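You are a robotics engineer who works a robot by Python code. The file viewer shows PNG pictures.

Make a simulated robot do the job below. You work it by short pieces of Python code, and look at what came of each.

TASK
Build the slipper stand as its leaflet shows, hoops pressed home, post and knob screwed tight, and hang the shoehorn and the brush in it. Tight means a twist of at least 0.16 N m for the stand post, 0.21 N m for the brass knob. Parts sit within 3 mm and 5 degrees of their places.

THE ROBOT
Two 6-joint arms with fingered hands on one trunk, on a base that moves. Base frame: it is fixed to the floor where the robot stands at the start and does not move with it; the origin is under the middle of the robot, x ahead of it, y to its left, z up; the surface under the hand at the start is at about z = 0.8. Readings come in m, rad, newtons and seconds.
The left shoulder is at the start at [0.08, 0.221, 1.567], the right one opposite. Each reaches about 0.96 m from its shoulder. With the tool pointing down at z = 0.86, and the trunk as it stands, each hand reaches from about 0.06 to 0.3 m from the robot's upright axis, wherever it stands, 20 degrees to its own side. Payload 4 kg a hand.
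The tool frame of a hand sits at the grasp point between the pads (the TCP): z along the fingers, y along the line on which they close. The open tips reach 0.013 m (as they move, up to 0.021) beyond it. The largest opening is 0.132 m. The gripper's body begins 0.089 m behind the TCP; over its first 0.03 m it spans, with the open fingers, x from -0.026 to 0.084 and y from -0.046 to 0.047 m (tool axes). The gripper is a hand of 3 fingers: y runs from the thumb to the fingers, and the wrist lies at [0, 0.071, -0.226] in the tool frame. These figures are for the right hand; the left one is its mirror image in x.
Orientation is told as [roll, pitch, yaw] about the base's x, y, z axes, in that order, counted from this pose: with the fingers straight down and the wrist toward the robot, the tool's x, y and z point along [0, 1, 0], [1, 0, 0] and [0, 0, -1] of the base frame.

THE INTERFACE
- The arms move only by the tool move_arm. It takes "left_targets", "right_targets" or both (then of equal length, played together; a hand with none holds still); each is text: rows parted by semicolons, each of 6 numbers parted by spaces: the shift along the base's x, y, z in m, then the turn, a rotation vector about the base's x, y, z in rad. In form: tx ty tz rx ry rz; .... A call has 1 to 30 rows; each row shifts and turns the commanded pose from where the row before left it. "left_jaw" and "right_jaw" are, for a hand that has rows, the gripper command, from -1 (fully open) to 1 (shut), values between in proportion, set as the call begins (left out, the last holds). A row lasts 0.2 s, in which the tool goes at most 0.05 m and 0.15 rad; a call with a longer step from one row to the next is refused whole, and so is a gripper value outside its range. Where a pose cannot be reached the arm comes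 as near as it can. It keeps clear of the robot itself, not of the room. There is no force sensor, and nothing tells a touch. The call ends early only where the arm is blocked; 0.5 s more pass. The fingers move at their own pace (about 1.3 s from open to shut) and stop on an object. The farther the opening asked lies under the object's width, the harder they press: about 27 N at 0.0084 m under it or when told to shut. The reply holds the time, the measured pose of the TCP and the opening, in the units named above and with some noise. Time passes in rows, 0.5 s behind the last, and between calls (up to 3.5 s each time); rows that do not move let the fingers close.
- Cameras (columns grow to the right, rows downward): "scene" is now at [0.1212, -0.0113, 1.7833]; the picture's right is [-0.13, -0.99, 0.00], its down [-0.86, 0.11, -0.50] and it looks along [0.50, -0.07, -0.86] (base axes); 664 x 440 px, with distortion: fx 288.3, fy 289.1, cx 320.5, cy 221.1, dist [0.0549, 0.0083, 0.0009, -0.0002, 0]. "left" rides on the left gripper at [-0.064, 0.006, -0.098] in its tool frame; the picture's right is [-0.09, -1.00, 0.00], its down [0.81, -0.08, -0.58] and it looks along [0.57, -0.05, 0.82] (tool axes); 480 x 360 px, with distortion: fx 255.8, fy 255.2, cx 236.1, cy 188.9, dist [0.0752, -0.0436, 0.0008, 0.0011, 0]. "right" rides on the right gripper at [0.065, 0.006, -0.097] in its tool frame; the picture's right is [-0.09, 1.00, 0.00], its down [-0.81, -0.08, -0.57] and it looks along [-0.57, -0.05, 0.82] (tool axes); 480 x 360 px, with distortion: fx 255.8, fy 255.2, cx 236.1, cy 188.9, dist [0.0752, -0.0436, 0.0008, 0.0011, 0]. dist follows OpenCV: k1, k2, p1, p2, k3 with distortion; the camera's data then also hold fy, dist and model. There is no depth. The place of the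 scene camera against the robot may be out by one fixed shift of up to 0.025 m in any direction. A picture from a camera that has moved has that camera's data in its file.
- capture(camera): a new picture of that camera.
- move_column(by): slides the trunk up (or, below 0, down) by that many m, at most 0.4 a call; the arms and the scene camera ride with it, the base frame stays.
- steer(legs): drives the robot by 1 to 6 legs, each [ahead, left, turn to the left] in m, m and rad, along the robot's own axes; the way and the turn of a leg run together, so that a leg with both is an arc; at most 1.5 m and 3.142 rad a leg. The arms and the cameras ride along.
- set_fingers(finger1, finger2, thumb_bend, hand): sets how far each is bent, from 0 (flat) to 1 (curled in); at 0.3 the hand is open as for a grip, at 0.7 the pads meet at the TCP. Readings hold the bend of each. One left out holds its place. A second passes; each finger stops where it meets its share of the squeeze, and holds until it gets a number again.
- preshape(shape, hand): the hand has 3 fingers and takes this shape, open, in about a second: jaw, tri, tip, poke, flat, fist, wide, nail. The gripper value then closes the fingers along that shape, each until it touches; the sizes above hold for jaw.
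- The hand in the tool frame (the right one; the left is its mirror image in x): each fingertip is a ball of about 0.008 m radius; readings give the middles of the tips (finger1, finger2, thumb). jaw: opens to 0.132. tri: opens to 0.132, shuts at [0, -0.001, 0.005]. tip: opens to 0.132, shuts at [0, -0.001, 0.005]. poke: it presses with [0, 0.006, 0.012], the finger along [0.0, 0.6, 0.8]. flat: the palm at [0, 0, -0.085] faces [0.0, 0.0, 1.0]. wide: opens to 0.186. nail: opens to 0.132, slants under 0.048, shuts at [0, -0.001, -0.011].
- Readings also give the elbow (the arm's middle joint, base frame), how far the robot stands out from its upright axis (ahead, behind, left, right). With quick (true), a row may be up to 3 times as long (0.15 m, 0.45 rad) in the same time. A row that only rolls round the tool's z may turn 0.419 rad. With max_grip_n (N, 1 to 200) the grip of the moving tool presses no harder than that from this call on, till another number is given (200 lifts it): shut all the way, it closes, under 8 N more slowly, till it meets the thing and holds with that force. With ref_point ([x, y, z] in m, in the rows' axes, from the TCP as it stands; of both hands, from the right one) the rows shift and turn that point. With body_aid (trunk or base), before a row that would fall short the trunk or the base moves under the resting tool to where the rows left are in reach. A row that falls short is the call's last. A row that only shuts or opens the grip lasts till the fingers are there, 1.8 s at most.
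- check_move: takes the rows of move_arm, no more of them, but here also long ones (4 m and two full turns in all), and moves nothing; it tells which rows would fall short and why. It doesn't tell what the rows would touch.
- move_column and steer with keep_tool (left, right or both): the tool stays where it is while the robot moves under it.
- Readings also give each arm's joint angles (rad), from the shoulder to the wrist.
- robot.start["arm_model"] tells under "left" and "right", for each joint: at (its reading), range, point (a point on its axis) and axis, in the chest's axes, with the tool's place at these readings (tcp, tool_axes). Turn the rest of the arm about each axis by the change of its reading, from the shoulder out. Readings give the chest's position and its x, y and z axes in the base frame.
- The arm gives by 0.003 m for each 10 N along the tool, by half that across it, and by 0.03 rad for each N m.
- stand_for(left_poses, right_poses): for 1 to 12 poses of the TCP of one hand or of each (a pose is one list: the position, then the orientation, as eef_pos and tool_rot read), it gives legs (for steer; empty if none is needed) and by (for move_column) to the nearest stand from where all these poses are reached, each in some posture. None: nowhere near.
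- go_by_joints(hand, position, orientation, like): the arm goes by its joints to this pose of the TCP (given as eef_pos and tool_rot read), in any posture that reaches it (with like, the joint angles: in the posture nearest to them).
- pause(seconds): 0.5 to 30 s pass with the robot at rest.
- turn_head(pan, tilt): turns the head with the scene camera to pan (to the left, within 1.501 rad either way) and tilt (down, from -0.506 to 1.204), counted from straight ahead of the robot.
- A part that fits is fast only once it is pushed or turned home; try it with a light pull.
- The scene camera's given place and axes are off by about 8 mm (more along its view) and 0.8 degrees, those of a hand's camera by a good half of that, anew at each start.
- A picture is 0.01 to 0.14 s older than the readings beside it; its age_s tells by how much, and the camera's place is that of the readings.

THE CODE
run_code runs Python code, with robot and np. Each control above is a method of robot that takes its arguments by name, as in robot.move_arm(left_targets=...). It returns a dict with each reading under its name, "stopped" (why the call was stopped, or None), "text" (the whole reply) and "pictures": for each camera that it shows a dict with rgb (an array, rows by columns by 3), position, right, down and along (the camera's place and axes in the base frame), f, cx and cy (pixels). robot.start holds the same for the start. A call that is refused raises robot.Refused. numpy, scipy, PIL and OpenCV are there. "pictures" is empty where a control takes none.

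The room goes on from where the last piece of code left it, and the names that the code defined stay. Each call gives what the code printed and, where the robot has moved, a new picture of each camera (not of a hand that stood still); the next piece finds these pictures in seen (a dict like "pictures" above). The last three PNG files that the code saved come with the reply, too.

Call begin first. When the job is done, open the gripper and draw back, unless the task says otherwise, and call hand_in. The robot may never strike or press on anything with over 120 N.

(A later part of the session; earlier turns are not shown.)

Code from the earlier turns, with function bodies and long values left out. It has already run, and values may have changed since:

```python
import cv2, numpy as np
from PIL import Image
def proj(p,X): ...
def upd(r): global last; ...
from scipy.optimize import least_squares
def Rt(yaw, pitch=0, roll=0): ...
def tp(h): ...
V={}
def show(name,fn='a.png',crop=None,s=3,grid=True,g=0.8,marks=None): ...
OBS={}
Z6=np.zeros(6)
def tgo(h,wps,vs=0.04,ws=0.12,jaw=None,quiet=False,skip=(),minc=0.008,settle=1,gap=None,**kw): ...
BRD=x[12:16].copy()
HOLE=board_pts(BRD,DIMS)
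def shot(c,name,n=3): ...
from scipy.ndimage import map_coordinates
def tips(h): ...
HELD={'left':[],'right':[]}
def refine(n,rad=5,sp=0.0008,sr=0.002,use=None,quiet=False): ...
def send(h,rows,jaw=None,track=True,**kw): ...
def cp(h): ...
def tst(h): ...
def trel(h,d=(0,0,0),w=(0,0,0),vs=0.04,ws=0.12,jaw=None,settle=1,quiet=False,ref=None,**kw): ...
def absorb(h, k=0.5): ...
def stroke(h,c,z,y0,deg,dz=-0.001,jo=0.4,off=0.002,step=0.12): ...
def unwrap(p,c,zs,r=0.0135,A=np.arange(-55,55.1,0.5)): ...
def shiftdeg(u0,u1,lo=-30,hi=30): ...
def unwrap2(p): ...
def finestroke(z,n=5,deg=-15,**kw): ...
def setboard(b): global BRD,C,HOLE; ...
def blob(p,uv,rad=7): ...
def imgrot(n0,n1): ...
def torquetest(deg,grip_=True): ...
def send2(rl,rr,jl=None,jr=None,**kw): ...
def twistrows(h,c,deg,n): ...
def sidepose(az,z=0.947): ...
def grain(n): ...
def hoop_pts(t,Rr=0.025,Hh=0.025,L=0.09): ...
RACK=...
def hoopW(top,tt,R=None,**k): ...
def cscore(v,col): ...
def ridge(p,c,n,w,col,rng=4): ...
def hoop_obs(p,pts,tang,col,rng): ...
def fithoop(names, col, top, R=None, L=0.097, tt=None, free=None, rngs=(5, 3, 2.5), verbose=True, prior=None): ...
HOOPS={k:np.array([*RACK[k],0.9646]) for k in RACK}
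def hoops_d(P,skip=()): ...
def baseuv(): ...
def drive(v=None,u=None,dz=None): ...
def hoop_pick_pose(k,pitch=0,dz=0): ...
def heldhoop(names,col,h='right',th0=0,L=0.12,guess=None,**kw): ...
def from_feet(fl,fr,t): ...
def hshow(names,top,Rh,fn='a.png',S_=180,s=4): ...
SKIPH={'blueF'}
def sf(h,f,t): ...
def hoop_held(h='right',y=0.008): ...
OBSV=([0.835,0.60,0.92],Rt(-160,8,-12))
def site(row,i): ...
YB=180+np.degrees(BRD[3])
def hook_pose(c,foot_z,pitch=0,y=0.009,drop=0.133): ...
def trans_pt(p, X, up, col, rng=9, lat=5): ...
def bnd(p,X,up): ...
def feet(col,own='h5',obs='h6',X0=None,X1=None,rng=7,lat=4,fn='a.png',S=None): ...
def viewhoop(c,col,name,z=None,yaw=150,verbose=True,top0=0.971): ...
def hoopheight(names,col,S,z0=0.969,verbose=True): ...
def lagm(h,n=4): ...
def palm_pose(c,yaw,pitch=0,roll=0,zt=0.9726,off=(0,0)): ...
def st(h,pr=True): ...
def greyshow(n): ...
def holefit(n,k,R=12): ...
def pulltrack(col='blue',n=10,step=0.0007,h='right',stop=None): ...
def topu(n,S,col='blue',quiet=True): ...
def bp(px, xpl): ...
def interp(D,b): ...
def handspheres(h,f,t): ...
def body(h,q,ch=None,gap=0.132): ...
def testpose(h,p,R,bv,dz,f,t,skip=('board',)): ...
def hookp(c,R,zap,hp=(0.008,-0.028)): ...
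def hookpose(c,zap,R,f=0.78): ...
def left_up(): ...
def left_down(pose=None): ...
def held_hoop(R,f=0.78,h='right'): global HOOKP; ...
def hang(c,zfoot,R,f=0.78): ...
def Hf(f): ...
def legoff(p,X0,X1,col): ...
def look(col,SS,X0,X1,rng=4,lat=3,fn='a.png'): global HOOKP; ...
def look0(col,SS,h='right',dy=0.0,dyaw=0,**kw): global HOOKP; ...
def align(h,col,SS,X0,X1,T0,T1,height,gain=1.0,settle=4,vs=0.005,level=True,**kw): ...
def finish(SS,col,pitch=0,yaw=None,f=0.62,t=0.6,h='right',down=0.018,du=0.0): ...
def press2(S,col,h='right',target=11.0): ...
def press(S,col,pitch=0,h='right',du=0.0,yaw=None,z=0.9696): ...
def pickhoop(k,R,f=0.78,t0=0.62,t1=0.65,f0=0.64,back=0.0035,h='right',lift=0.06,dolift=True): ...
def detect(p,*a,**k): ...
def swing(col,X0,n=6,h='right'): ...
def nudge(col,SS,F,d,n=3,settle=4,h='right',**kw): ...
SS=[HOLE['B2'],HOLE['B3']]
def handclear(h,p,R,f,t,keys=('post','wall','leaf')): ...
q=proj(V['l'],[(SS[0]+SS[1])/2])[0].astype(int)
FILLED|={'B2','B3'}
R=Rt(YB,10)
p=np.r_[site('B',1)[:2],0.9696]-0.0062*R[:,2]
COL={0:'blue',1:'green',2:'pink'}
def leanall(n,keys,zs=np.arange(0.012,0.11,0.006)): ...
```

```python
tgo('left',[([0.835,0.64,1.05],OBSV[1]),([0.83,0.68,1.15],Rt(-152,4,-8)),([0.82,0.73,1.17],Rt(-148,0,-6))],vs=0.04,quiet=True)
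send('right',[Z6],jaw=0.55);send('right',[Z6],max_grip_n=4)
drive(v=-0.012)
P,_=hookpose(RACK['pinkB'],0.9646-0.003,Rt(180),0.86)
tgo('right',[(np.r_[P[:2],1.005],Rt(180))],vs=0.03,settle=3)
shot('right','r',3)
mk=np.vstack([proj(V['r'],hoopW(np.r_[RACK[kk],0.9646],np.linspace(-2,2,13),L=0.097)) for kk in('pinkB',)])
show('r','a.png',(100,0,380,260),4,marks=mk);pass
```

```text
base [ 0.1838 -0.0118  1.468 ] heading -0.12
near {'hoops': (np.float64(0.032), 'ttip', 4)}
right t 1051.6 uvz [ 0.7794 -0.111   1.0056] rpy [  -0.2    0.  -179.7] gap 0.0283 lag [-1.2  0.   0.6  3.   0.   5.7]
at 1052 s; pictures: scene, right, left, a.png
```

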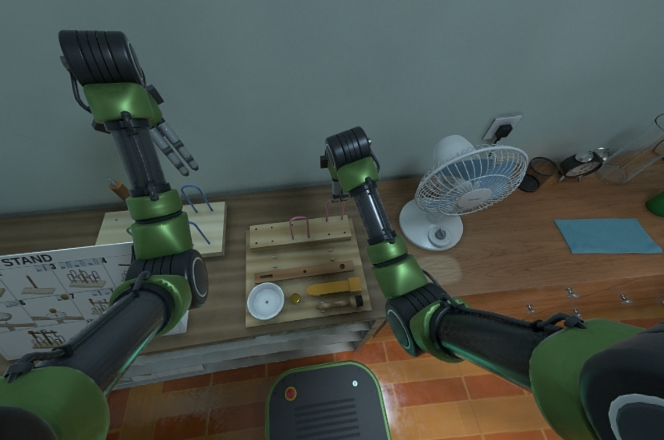

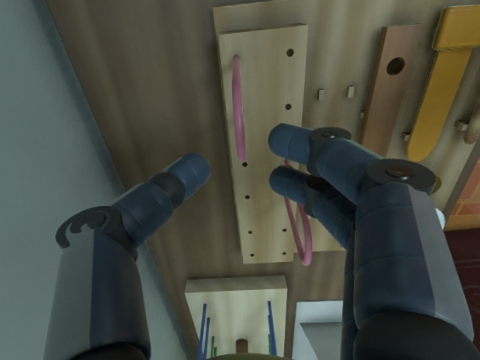

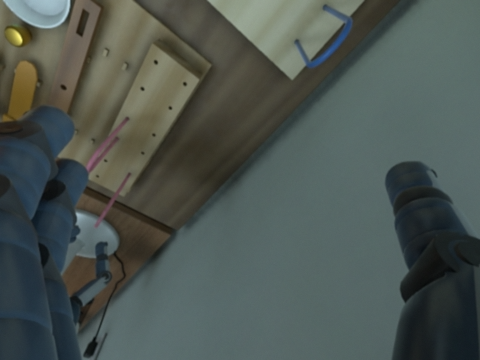

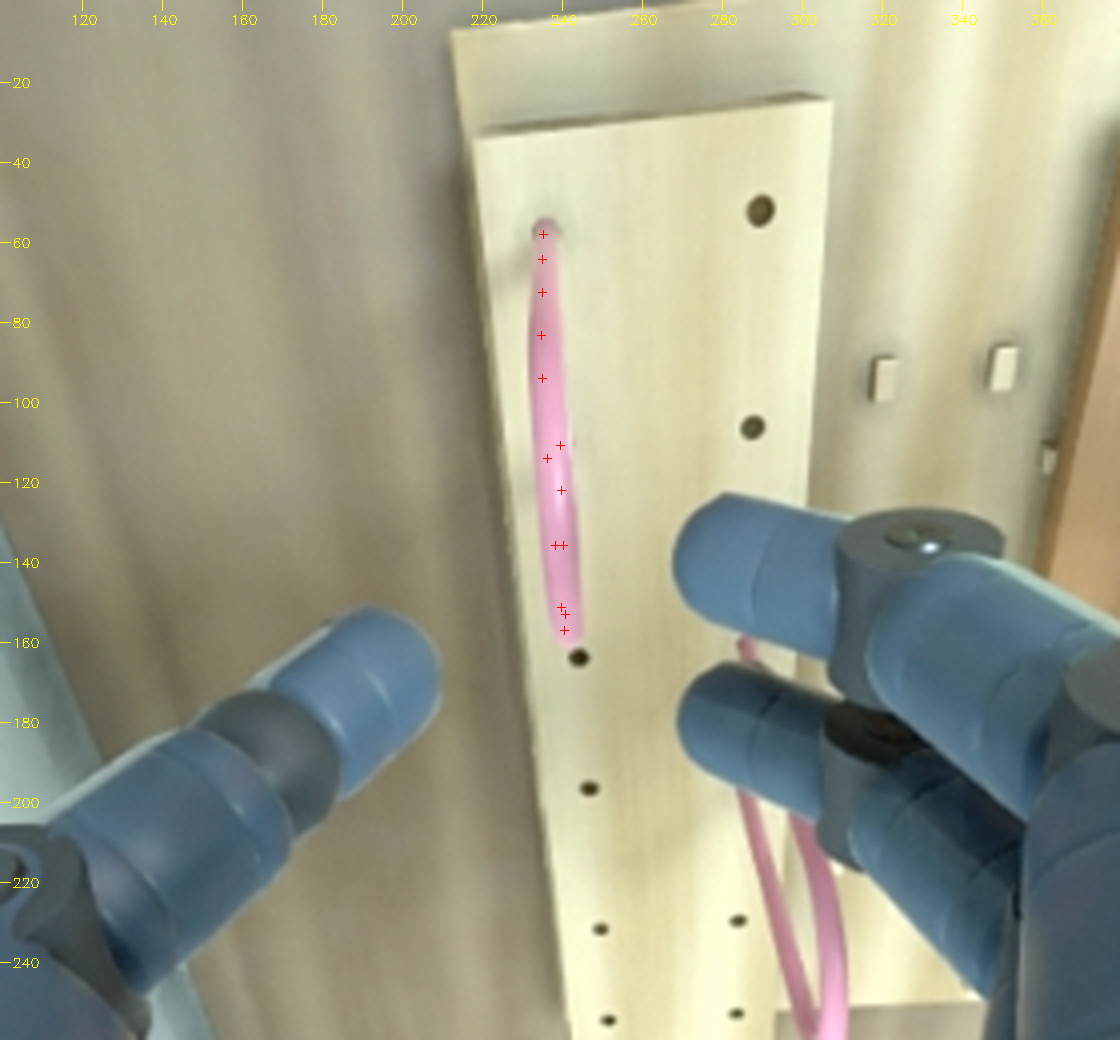

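```python
pickhoop('pinkB',Rt(180),f=0.86,t0=0.6,t1=0.66,back=0.001,lift=0.06)
RP=Rt(YB,3);P,_=hang(site('B',2),BRD[2]+0.02,RP,0.86)
OBS2=([0.835,0.725,0.90],Rt(-160,8,-14))
for bv in(0.5,0.53,0.56):
    print(bv,[testpose('right',p_,RP,bv,-0.1,0.86,0.65) for p_ in(P-[0,0,0.045],P,np.r_[P[:2],1.13],np.r_[P[0],0.45,1.135])],testpose('left',OBS2[0],OBS2[1],bv,-0.1,0.3,0.3))
```

```text
[-1.4 -0.2  0.8  2.9  0.1  6.1]
  tips [[0.0115, 0.0185, 0.0054], [-0.0117, 0.0186, 0.005], [-0.0001, -0.0255, 0.0042]] [0.64, 0.64, 0.6] 0.0304
right t 1055.7 uvz [ 0.7791 -0.1114  0.924 ] rpy [ -0.2  -0.1 179.9] gap 0.0303 lag [-0.4 -0.4 -1.1  3.   1.  -2.3]
  tips [[0.0115, 0.0025, 0.0009], [-0.0121, 0.0028, 0.0012], [0.001, -0.0156, 0.0036]] [0.74, 0.74, 0.66] 0.006
  tips [[0.0118, -0.0062, -0.0051], [-0.0127, -0.0055, -0.0047], [0.001, -0.0156, 0.0036]] [0.78, 0.78, 0.66] 0.0029
  tips [[0.012, -0.0091, -0.0077], [-0.0122, -0.0096, -0.0082], [0.0005, -0.0168, 0.005]] [0.8, 0.8, 0.66] 0.0036
right t 1065.1 uvz [ 0.7799 -0.1104  0.9841] rpy [ -0.2  -0.1 179.9] gap 0.0044 lag [-0.5  0.9 -0.5  1.   0.2 -0.7]
  tips [[0.0132, -0.011, -0.0094], [-0.0121, -0.0115, -0.0097], [0.0005, -0.0168, 0.005]] [0.81, 0.81, 0.66] 0.0044
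0.5 ['m0.51 el0.57 wall:tmid 26 table:held -0', 'm0.44 el0.79 wall:tmid 26', 'm0.31 el1.13 wall:tmid 26', 'm0.13 el1.37 wall:tmid 26'] m0.22 el1.17 leaf:fore 26
0.53 ['m0.43 el0.72 wall:tmid 26 table:held -0', 'm0.37 el0.90 wall:tmid 26', 'm0.26 el1.21 wall:tmid 26', 'm0.08 el1.41 wall:tmid 26'] m0.29 el1.18 leaf:fore 26
0.56 ['m0.36 el0.83 wall:tmid 26 table:held -0', 'm0.31 el0.98 wall:tmid 26', 'm0.21 el1.27 wall:tmid 26', 'm0.04 el1.44 wall:tmid 26'] m0.35 el1.18 leaf:fore 26
at 1065 s; pictures: scene, right, a.png
```

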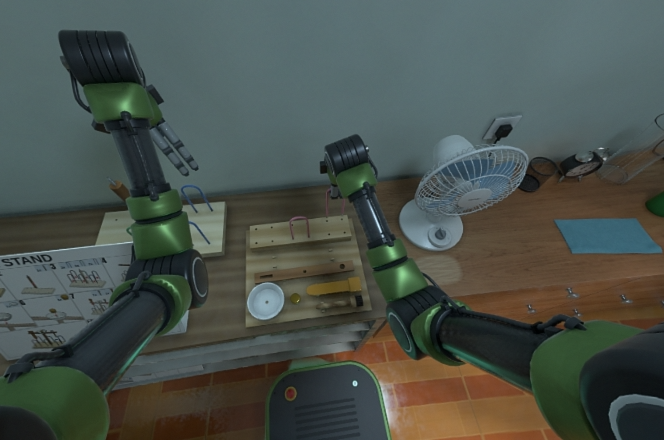

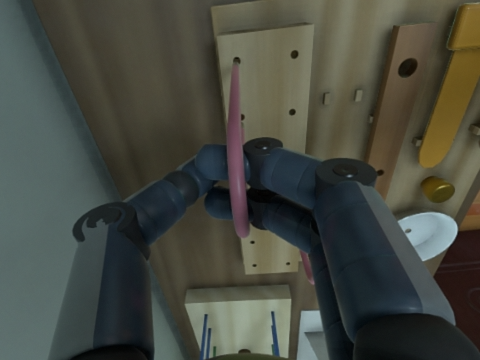

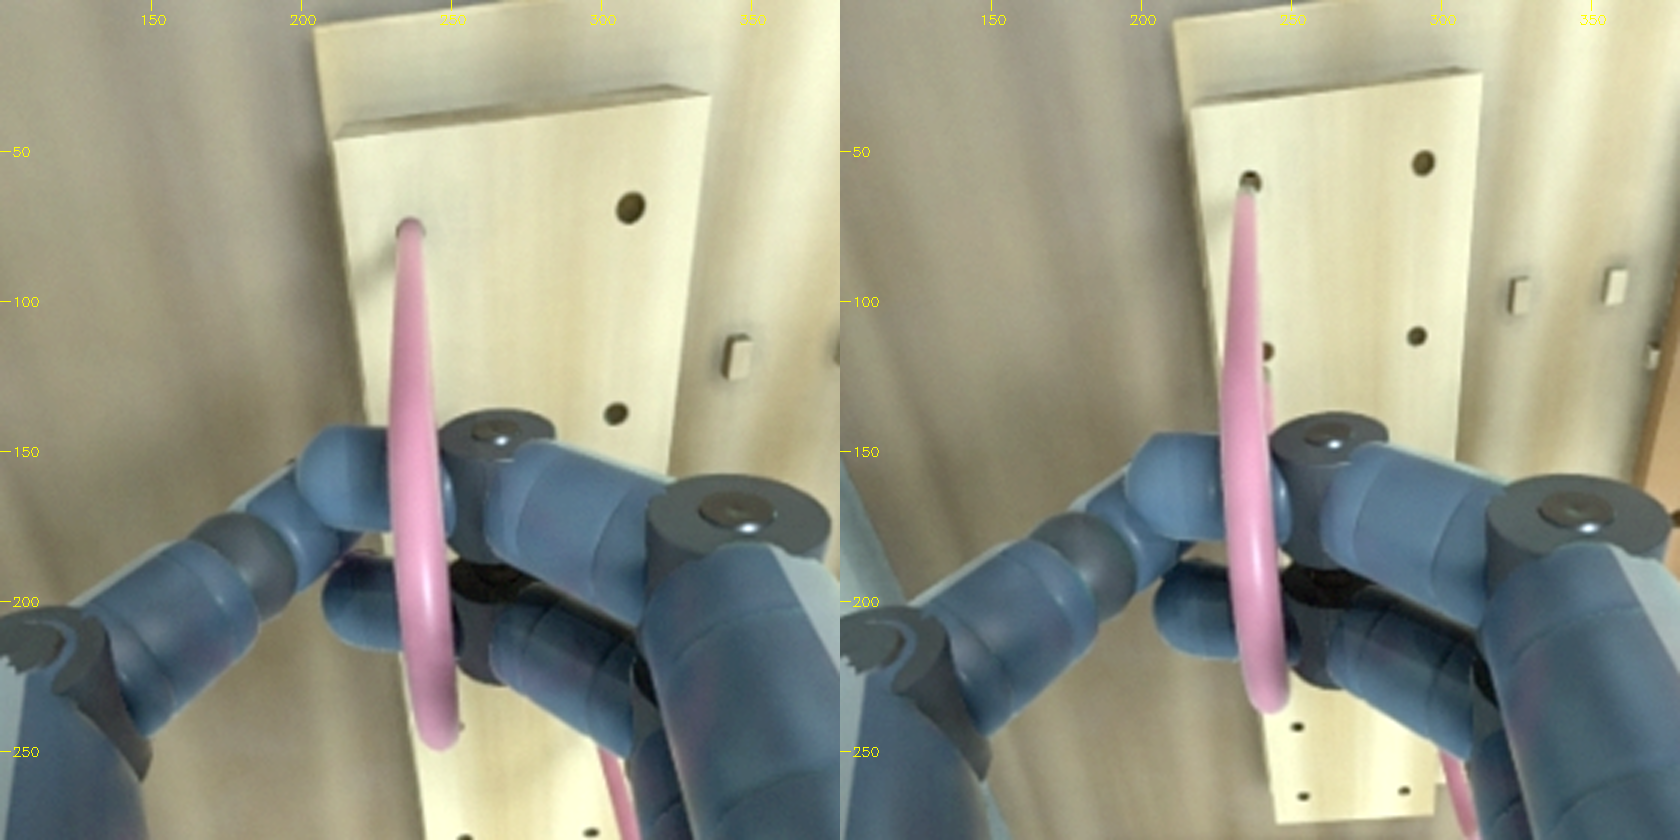

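```python
tgo('right',[(np.r_[cp('right')[0][:2],1.02],Rt(180))],vs=0.012,quiet=True)
sf('right',0.85,0.62);send('right',[Z6]*5);tips('right')
tgo('right',[(np.r_[cp('right')[0][:2],1.14],Rt(180)),([0.868,-0.09,1.14],RP)],vs=0.015,quiet=True);tips('right')
drive(v=0.525);tst('right');tips('right')
SS=[HOLE['B4'],HOLE['B5']];held_hoop(RP,0.86)
tgo('right',[([0.875,0.52,1.14],RP),(np.r_[P[:2],1.12],RP),(P,RP)],vs=0.01,settle=2);tips('right')
tgo('left',[([0.83,0.77,1.15],Rt(-152,4,-8)),([0.835,0.75,1.03],OBS2[1]),OBS2],vs=0.04,settle=2)
upd(robot.pause(seconds=6))
F_=look0('pink',SS,fn='b.png',dy=-0.002);print(swing('pink',F_[0],4))
Image.fromarray(np.hstack([show('h5',None,None,2),show('h6',None,None,2)])).save('a.png')
```

```text
tips [[0.0119, -0.0119, -0.0133], [-0.0113, -0.0125, -0.0139], [0.0001, -0.0216, 0.0039]] [0.83, 0.83, 0.62] 0.007
  tips [[0.011, -0.0145, -0.016], [-0.0124, -0.0141, -0.0163], [0.0001, -0.0216, 0.0039]] [0.85, 0.84, 0.62] 0.0102
  tips [[0.012, -0.0145, -0.0158], [-0.012, -0.013, -0.0171], [0.0001, -0.0216, 0.0039]] [0.84, 0.84, 0.62] 0.009
base [0.185  0.5291 1.468 ] heading -0.24
right t 1078.7 uvz [0.8694 0.4504 1.139 ] rpy [  0.3  -2.9 178.7] gap 0.009 lag [ 0.3 -0.  -0.5 -0.5  0.1 -0.4]
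  tips [[0.012, -0.0145, -0.0158], [-0.012, -0.013, -0.0171], [0.0001, -0.0216, 0.0039]] [0.84, 0.84, 0.62] 0.009
near {'wall': (np.float64(0.023), 'tmid', 26), 'post': (np.float64(0.032), 'held', 0), 'board': (np.float64(0.018), 'held', 26)}
right t 1084.5 uvz [0.8851 0.5649 0.9717] rpy [  0.1  -2.9 178.7] gap 0.009 lag [ 0.4  0.5  0.7  0.  -1.3 -3. ]
  tips [[0.012, -0.0145, -0.0158], [-0.012, -0.013, -0.0171], [0.0001, -0.0216, 0.0039]] [0.84, 0.84, 0.62] 0.009
near {'leaf': (np.float64(0.025), 'fore', 8)}
left t 1087.6 uvz [0.8371 0.7237 0.9027] rpy [  10.5  -12.2 -160.1] gap 0.1308 lag [ 2.1 -1.3  2.7 -0.7 -1.7  1.6]
hook y -0.0036 feet-holes mm [ 6.4 -0.1 18.9] [ 4.9 -0.  18.9] lean deg [-0.7  0. ] len 0.1218 res 0.16 sc [0.24 0.34 0.36]
[4.4 3.7 2.3 2.9]
at 1095 s; pictures: scene, right, left, b.png, a.png
```

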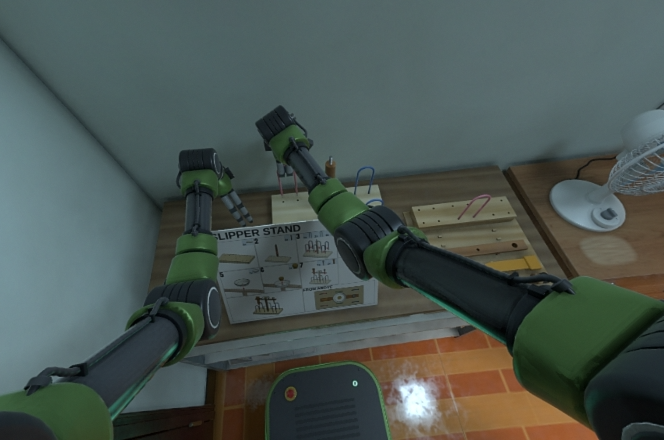

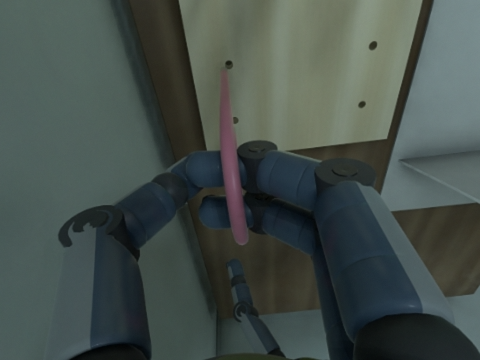

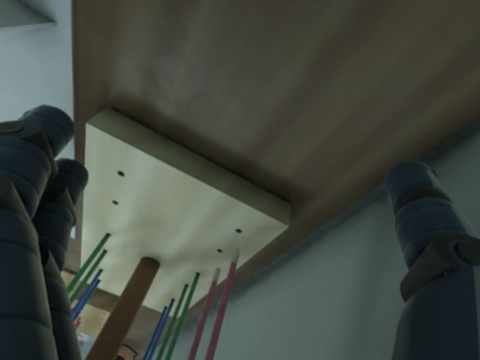

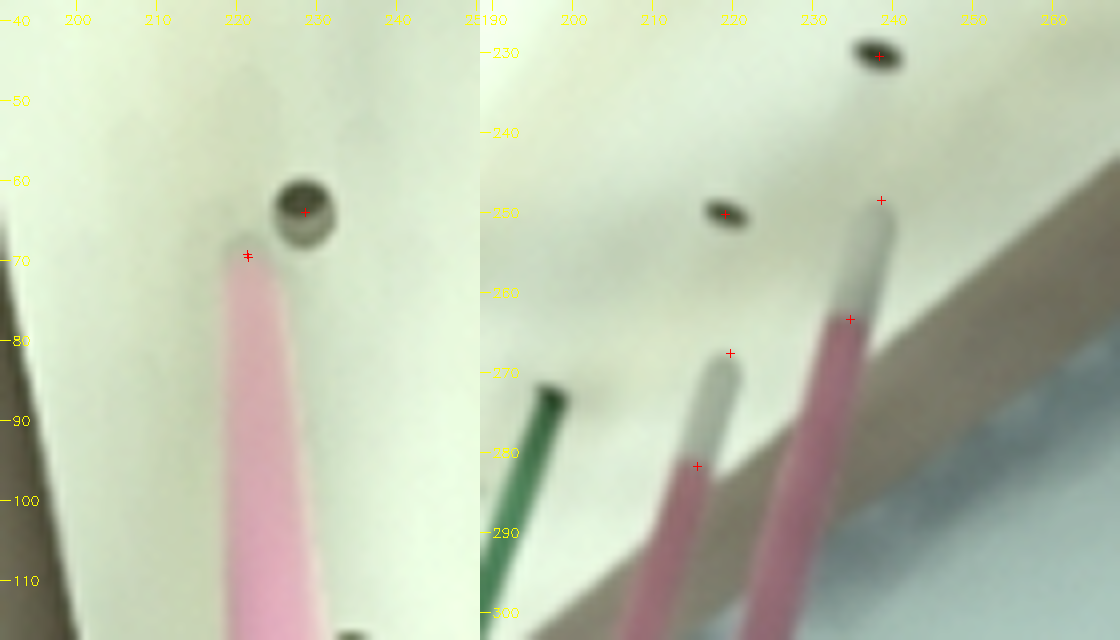

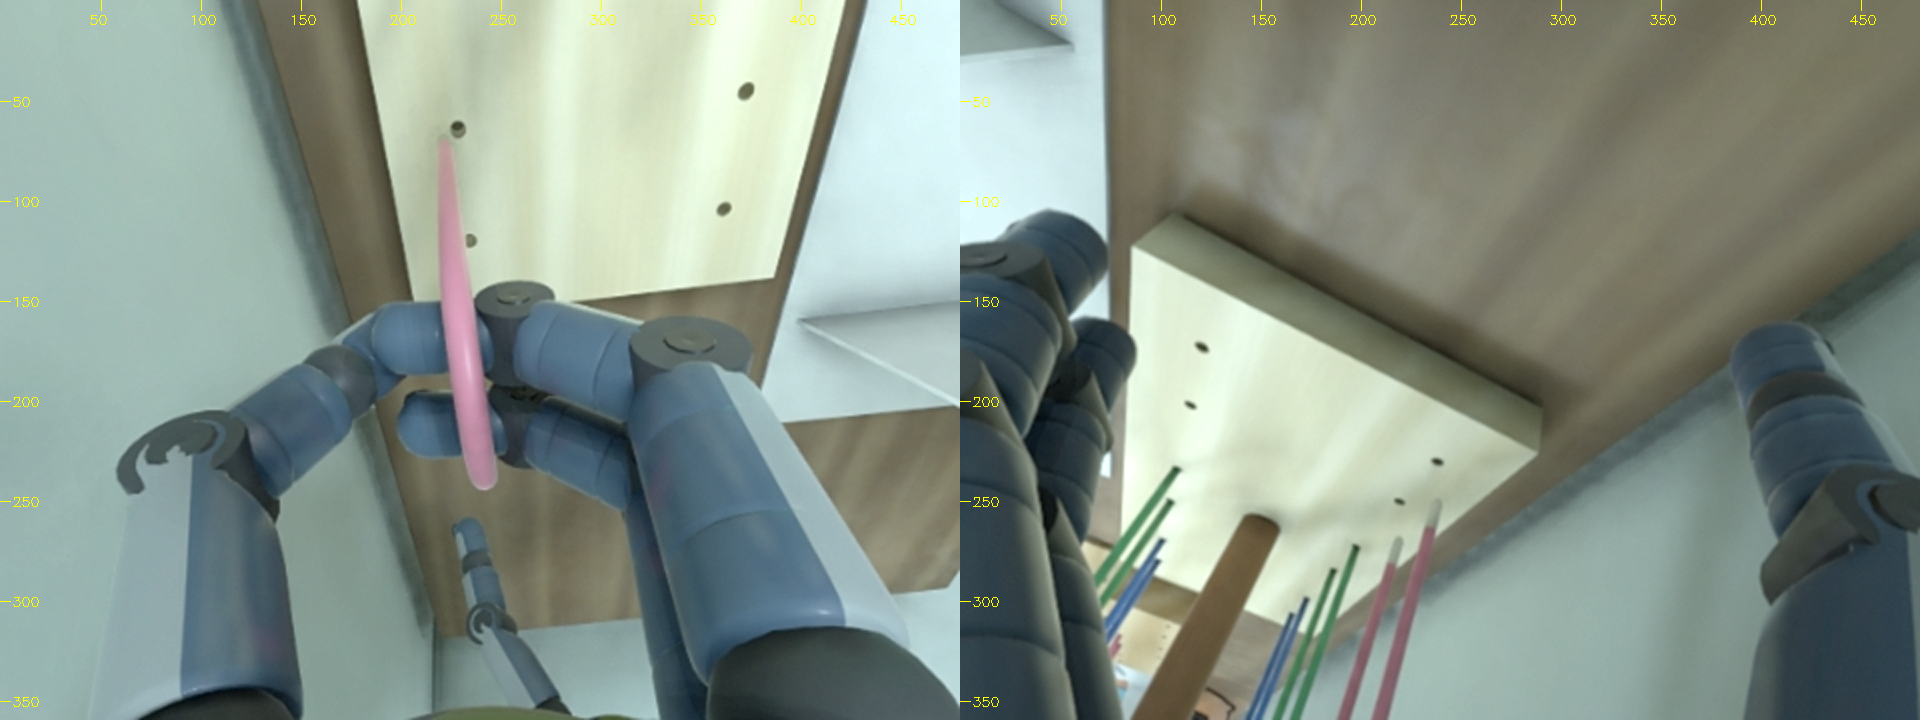

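```python
X0,X1,T0,T1=F_;sh=np.array([-0.003,0,0])
F_=align('right','pink',SS,X0+sh,X1+sh,T0+sh,T1+sh,0.004,vs=0.0025,fn=None)
upd(robot.pause(seconds=12));print(swing('pink',F_[0],4))
F_=look('pink',SS,F_[0],F_[1])
```

```text
hook y -0.0051 feet-holes mm [ 2.9 -0.5  4.3] [ 2.2 -0.4  4.4] lean deg [-0.2 -0.1] len 0.1211 res 0.51 sc [0.25 0.31 0.34]
[3.8 3.8 3.7 3.7]
hook y -0.0049 feet-holes mm [ 1.7 -0.3  4.3] [ 0.7 -0.3  4.5] lean deg [ 0.4 -0.2] len 0.1211 res 0.54 sc [0.24 0.31 0.33]
at 1111 s; pictures: scene, right, a.png
```

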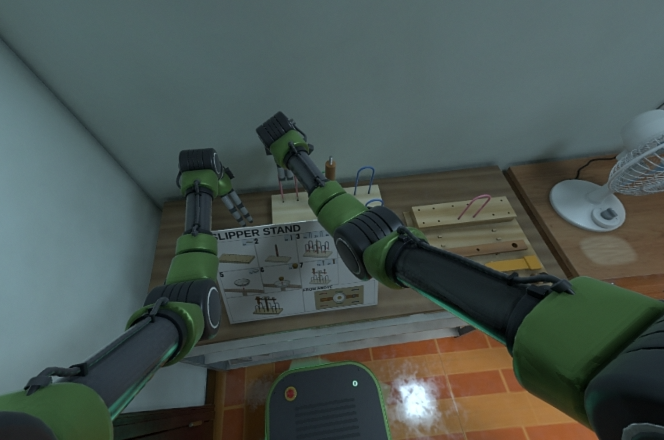

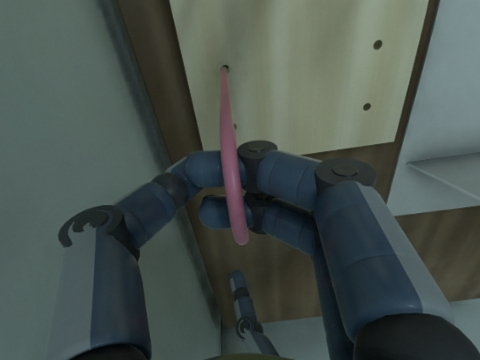

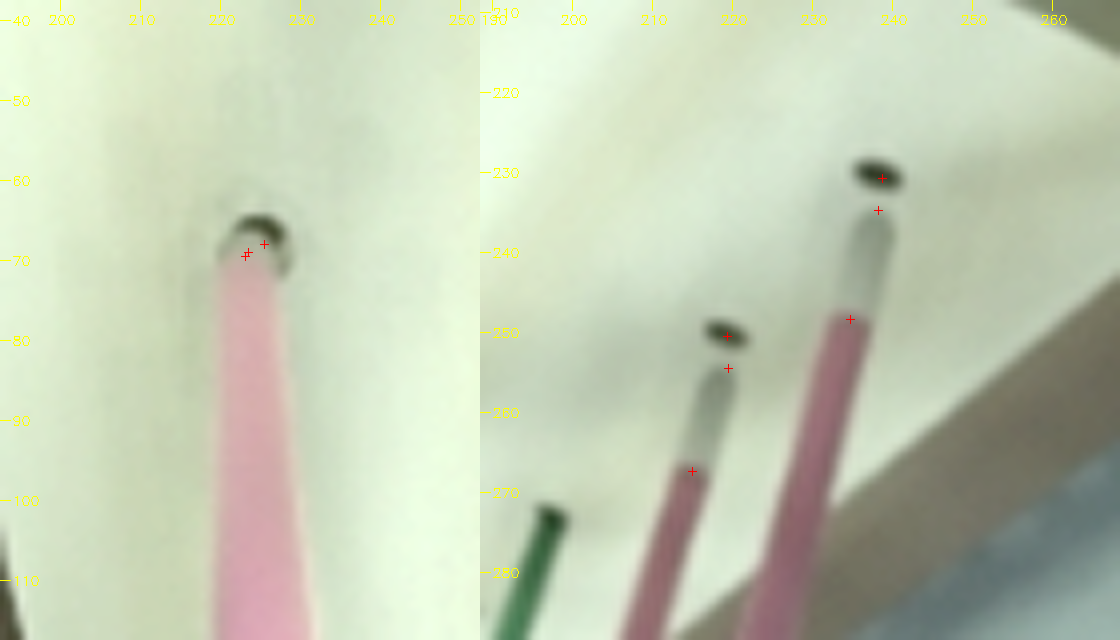

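```python
F_=nudge('pink',SS,F_,(-1.1,0,-1.2),n=3,settle=8)
```

```text
hook y -0.0036 feet-holes mm [0.6 0.1 3. ] [-0.1  0.1  3.4] lean deg [ 0.4 -0.2] len 0.1215 res 0.42 sc [0.25 0.31 0.34]
at 1113 s; pictures: scene, a.png
```

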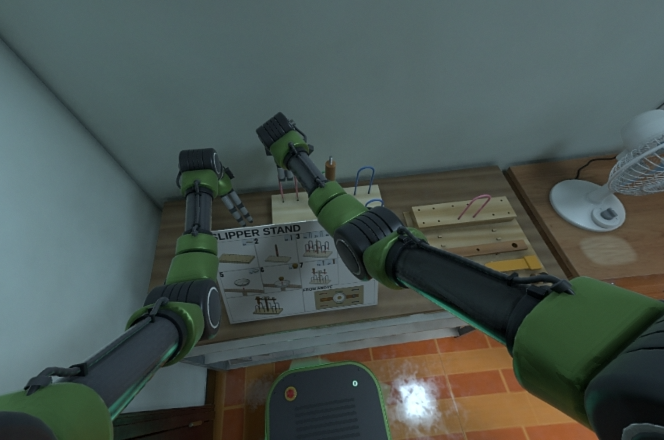

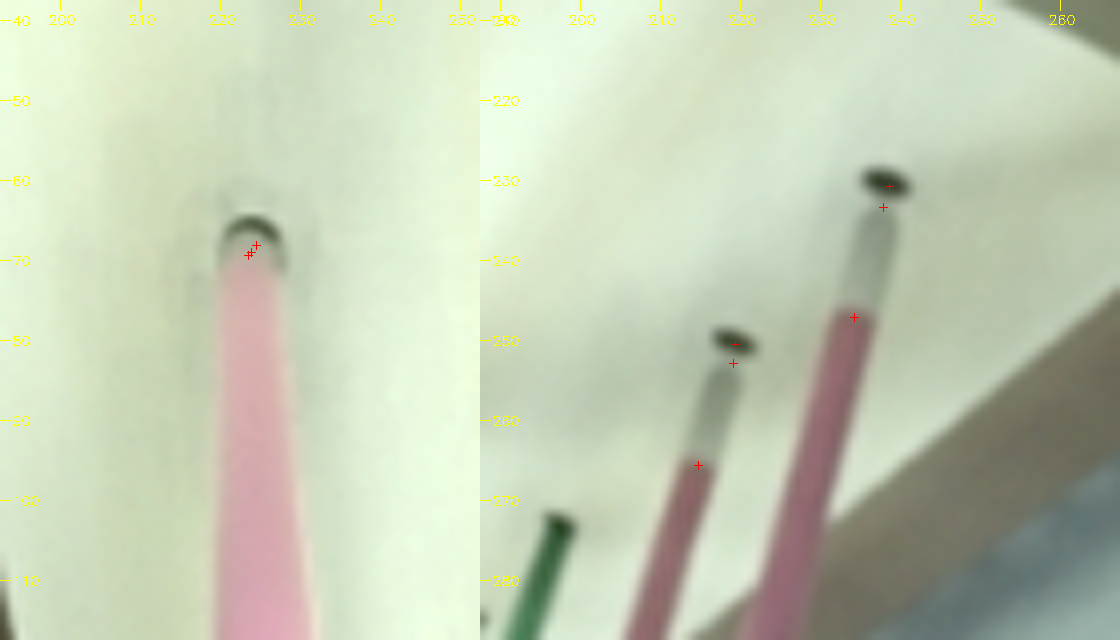

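```python
F_=nudge('pink',SS,F_,(-0.2,-0.2,-8),n=6,fn='c.png');tips('right')
if max(F_[2][2],F_[3][2])-BRD[2]<-0.003:
    finish(SS,'pink',f=0.63,t=0.58,down=0.017);sf('right',0.63,0.58);FILLED|={'B4','B5'};print('unhooked')
```

```text
hook y -0.0037 feet-holes mm [ 0.4 -0.2 -4.4] [-0.2 -0.2 -4.1] lean deg [ 0.5 -0.3] len 0.1224 res 0.4 sc [0.24 0.28 0.34]
  tips [[0.012, -0.0145, -0.0158], [-0.012, -0.013, -0.0171], [0.0001, -0.0216, 0.0039]] [0.84, 0.84, 0.62] 0.009
  tips [[0.0121, -0.0051, -0.0086], [-0.0126, -0.0063, -0.0092], [0.001, -0.0261, 0.005]] [0.79, 0.79, 0.6] 0.0116
  tips [[0.0108, 0.015, 0.0021], [-0.012, 0.0145, 0.0005], [-0.0005, -0.0306, 0.0035]] [0.67, 0.68, 0.57] 0.0316
loose lean [-8.  -7.8 -7.7 -6.8]
  tips [[0.0121, 0.0196, 0.0057], [-0.0116, 0.0208, 0.0049], [-0.0005, -0.0306, 0.0035]] [0.63, 0.63, 0.57] 0.0363
unhooked
at 1123 s; pictures: scene, right, c.png, a.png, b.png
```

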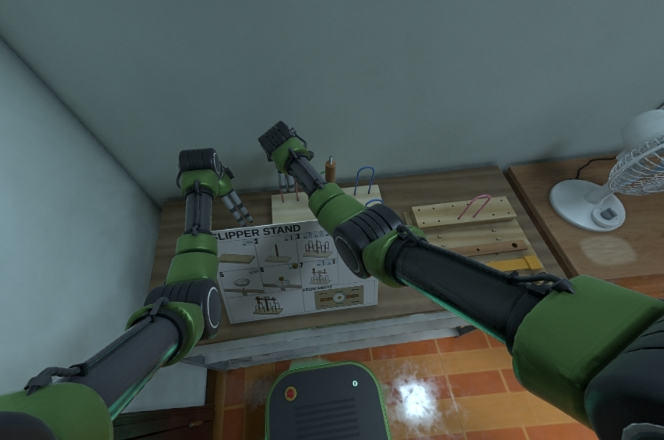

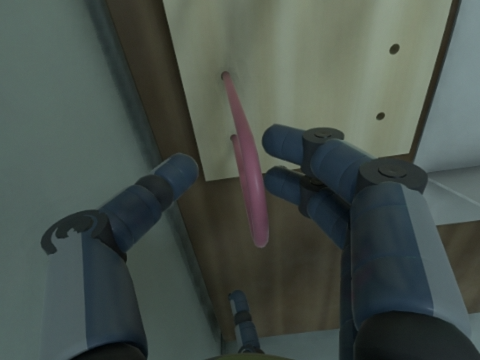

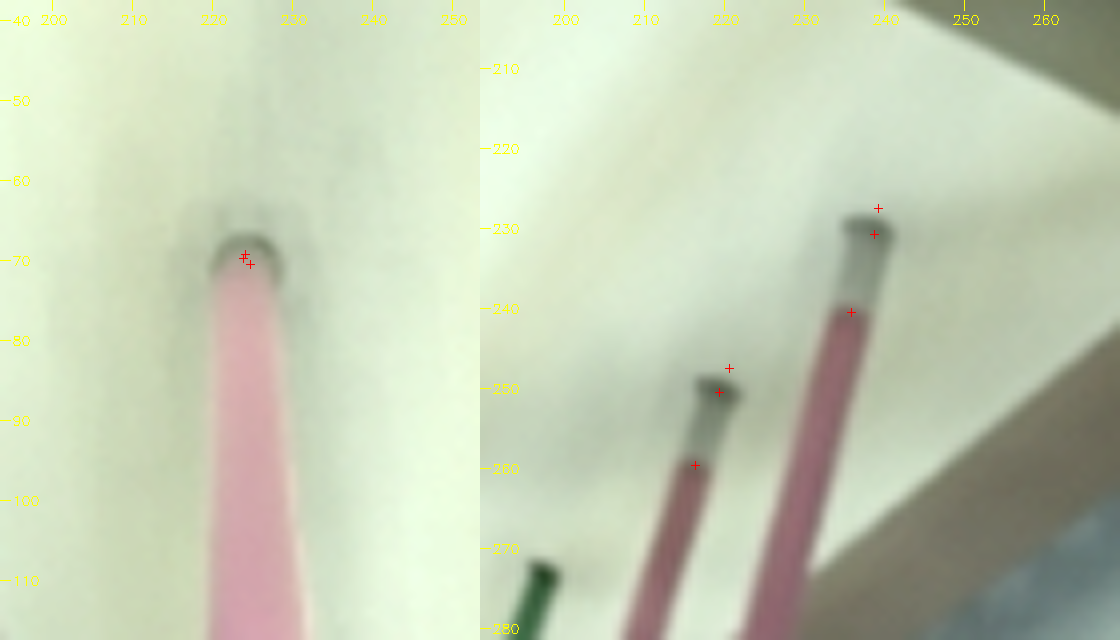

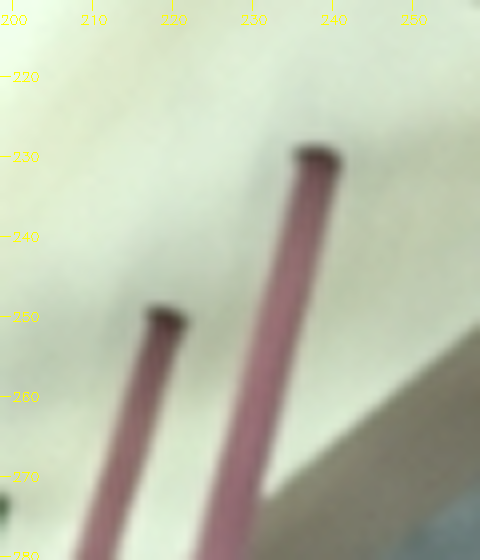

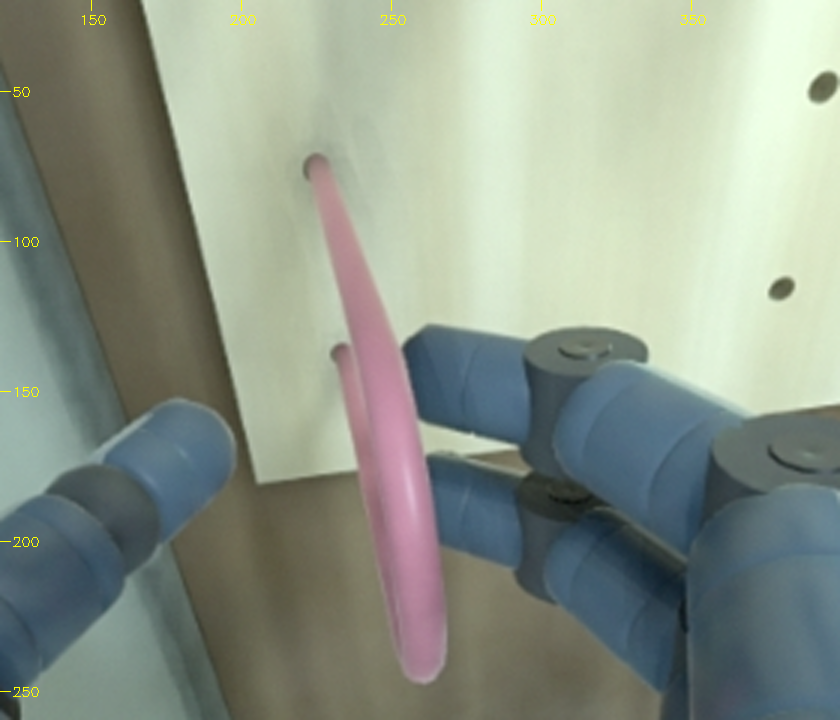

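```python
sf('right',0.57,0.58)
press(SS,'pink',pitch=0)
HOOPS['B2']=np.r_[site('B',2)[:2],0.9696]
tgo('right',[([0.884,0.565,1.05],Rt(YB,0)),([0.865,0.53,1.14],Rt(YB,0)),([0.86,0.44,1.145],Rt(180,0))],vs=0.025,minc=0.003)
shot('left','l',6);refine('l');print(leanall('l',['F0','B0','F1','B1','B2']));show('l','a.png',None,2);pass
```

```text
tips [[0.012, 0.03, 0.0058], [-0.0126, 0.0301, 0.006], [-0.0005, -0.0306, 0.0035]] [0.57, 0.57, 0.57] 0.0466
cmd z 0.9758 meas 0.9785 lag [-0.2 -0.7  2.7 -2.5  3.3 -4. ] tips y [ 5.1  4.6 -3.4] z [ 5.3  4.8 -0.6]
cmd z 0.9688 meas 0.9781 lag [-0.3 -0.1  9.3 -1.2  0.8 -4.5] tips y [ 5.1  4.6 -3.4] z [ 5.3  4.8 -0.6]
cmd z 0.9668 meas 0.9781 lag [-0.3 -0.1 11.3 -0.5 -0.5 -3.9] tips y [ 5.1  4.6 -3.4] z [ 5.3  4.8 -0.6]
pressed [0.1 0.2 0.4 0.5]
cmd z 0.9911 meas 0.9920 lag [ 0.2  1.   0.9 -1.6  1.6 -3.7] tips y [-0.3 -0.3  0.5] z [ 3.3  3.  -2.9]
released [-0.5 -0.4 -0.3 -0.3]
near {'wall': (np.float64(0.034), 'tmid', 1), 'hoops': (np.float64(0.027), 'ttip', 0)}
right t 1138.4 uvz [0.8613 0.4393 1.1458] rpy [  -0.1    0.3 -180. ] gap 0.0002 lag [ 1.3 -0.7  0.8  2.  -5.   0.7]
l holes 2 shift [ 0.5  0.  -0.1] [-0.5  0.3  0.1] res 0.07
{'F0': ['--', '8.8(@-0.6 n10)'], 'B0': ['--', '0.2(@0.0 n11)'], 'F1': ['1.7(@0.2 n12)', '0.4(@-0.2 n11)'], 'B1': ['0.2(@-0.3 n13)', '0.2(@0.2 n14)'], 'B2': ['0.0(@-0.3 n15)', '-0.2(@-0.4 n16)']}
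at 1138 s; pictures: scene, right, a.png
```

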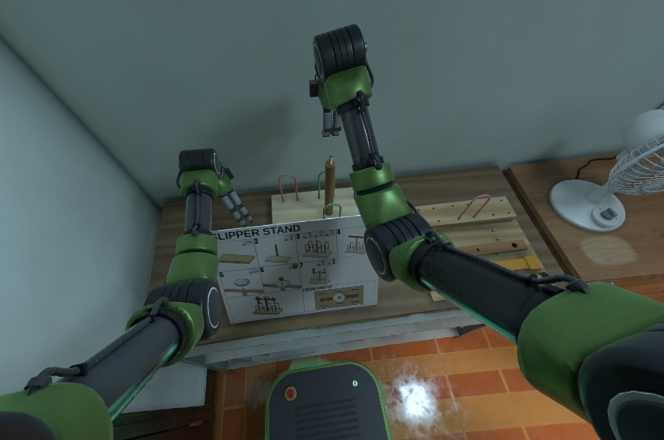

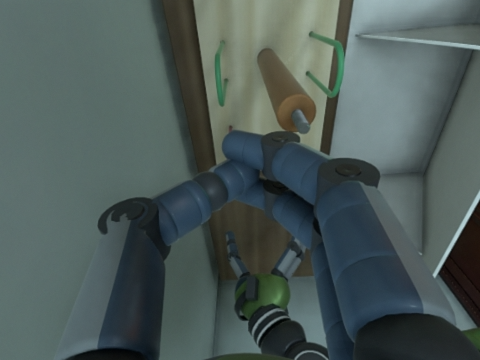

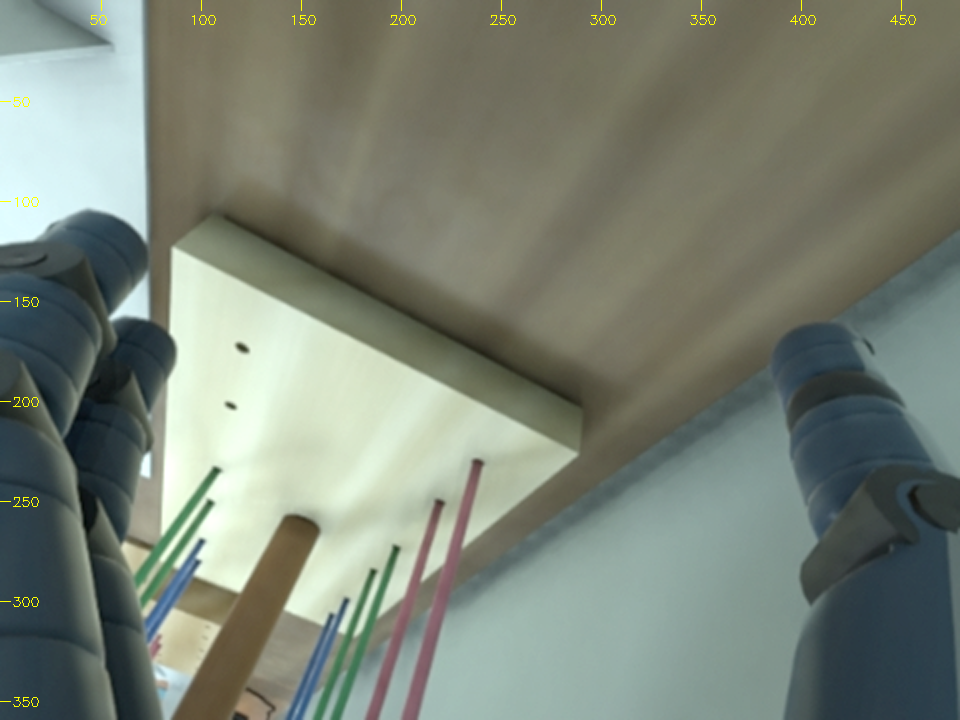

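```python
tgo('left',[([0.835,0.75,1.03],OBS2[1]),([0.83,0.77,1.15],Rt(-152,4,-8)),([0.82,0.79,1.17],Rt(-148,0,-6))],vs=0.04,quiet=True)
send('right',[Z6],jaw=0.55);send('right',[Z6],max_grip_n=4)
tgo('right',[([0.85,0.43,1.16],Rt(180))],vs=0.03,quiet=True)
drive(v=0.10)
P,_=hookpose(RACK['pinkF'],0.9646-0.003,Rt(180),0.86)
tgo('right',[(np.r_[P[:2],1.1],Rt(180)),(np.r_[P[:2],1.005],Rt(180))],vs=0.03,settle=3)
shot('right','r',3)
mk=np.vstack([proj(V['r'],hoopW(np.r_[RACK[kk],0.9646],np.linspace(-2,2,13),L=0.097)) for kk in('pinkF',)])
show('r','a.png',(100,0,380,260),4,marks=mk);pass
```

```text
base [0.1824 0.1    1.4675] heading -0.62
near {'hoops': (np.float64(0.032), 'ttip', 8)}
right t 1150.8 uvz [0.7276 0.0064 1.0045] rpy [   0.1    0.1 -179.7] gap 0.0291 lag [-2.7  2.1 -0.5 -1.  -1.   4.7]
at 1151 s; pictures: scene, right, left, a.png
```

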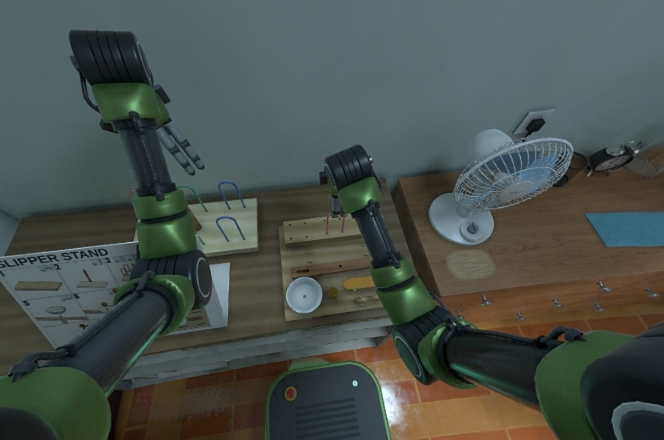

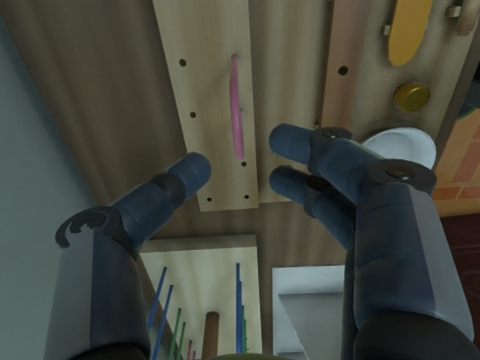

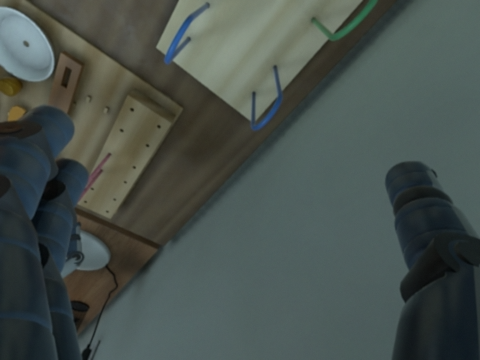

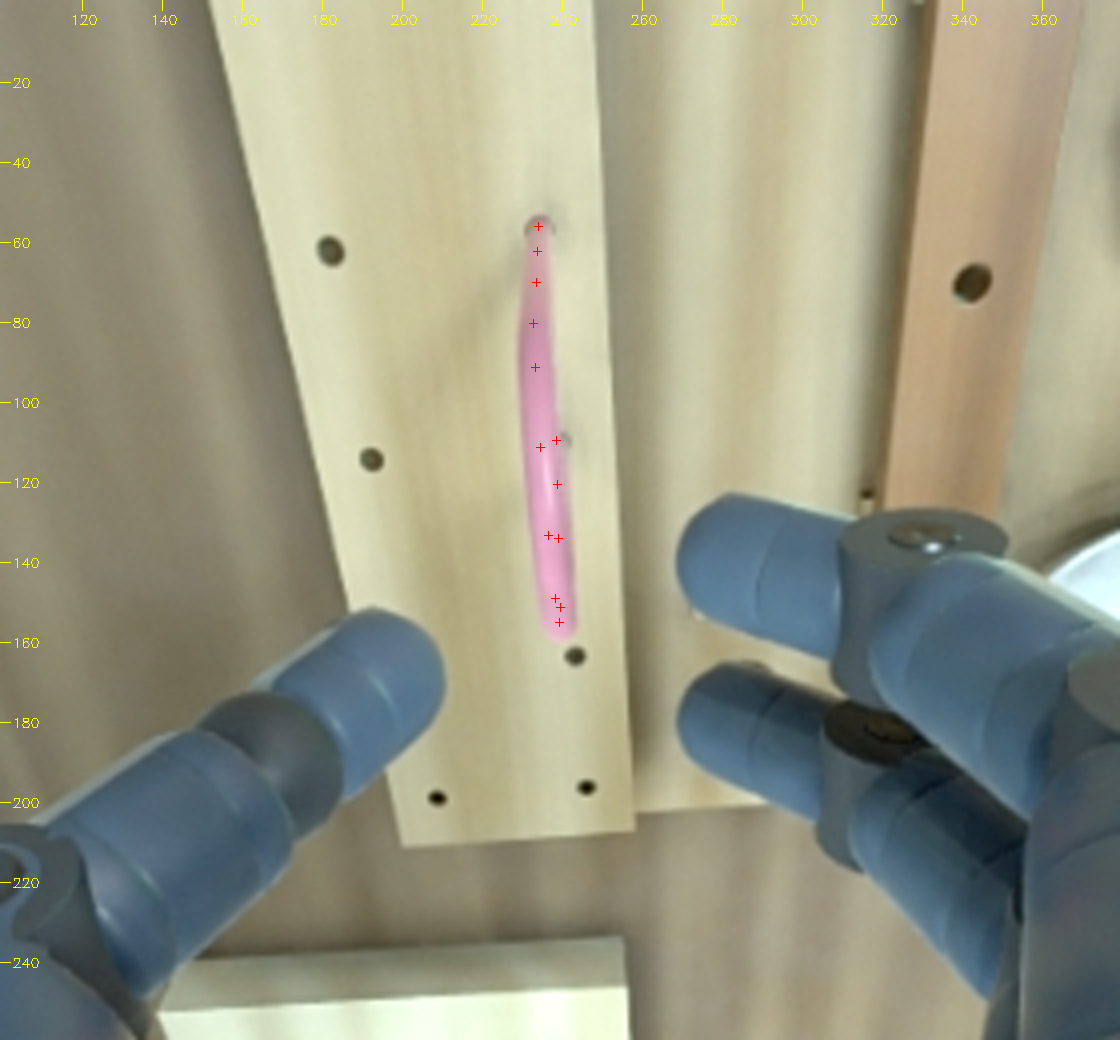

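```python
def pickhoop2(k,R,f=0.85,h='right',lift=0.06):
    send(h,[Z6],max_grip_n=4)
    P,_=hookpose(RACK[k],0.9646-0.003,R,0.86);SKIPH.add(k);print(absorb(h,0.7).round(1))
    sf(h,0.65,0.61)
    tgo(h,[(np.r_[P[:2],0.995],R),(P,R)],vs=0.012,minc=-0.003,settle=2)
    if abs(absorb(h,0.6)[1])>1.2: tgo(h,[(P,R)],vs=0.012,minc=-0.003,settle=2)
    sf(h,0.75,0.61);sf(h,f,0.61);sf(h,f,0.61);shot(h,'k0',2)
    trel(h,(0,0,0.01),vs=0.004,quiet=True,settle=0);trel(h,(0,0,lift-0.01),vs=0.008,settle=2);tips(h)
    HOOPS.pop(k,None);held_hoop(R,0.86,h);shot(h,'k1',2)
    Image.fromarray(np.hstack([show(x,None,(100,0,380,280),3) for x in('k0','k1')])).save('a.png')
pickhoop2('pinkF',Rt(180))
```

```text
[-2.   2.   0.   0.8 -0.   4.6]
  tips [[0.0117, 0.0167, 0.0054], [-0.0123, 0.016, 0.0051], [-0.0006, -0.0229, 0.0038]] [0.65, 0.65, 0.61] 0.0266
right t 1154.5 uvz [0.7304 0.0037 0.9246] rpy [  0.1  -0.1 179.7] gap 0.0266 lag [ 0.1 -0.6 -0.5 -1.   2.  -5.3]
  tips [[0.0122, 0.0005, -0.0008], [-0.0116, -0.0004, -0.0008], [-0.0006, -0.0229, 0.0038]] [0.75, 0.75, 0.61] 0.0115
  tips [[0.0121, -0.0104, -0.0084], [-0.0114, -0.011, -0.0071], [-0.0006, -0.0229, 0.0038]] [0.8, 0.8, 0.61] 0.0063
  tips [[0.0121, -0.014, -0.0135], [-0.012, -0.0127, -0.0129], [-0.0006, -0.0229, 0.0038]] [0.83, 0.83, 0.61] 0.0084
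right t 1164.3 uvz [0.7306 0.0033 0.9843] rpy [  0.1   0.  179.7] gap 0.0109 lag [ 0.1 -0.7 -0.4 -0.9 -1.4 -2.4]
  tips [[0.0123, -0.0146, -0.0184], [-0.0118, -0.0136, -0.0175], [-0.0006, -0.0229, 0.0038]] [0.86, 0.85, 0.61] 0.0109
at 1164 s; pictures: scene, right, a.png
```

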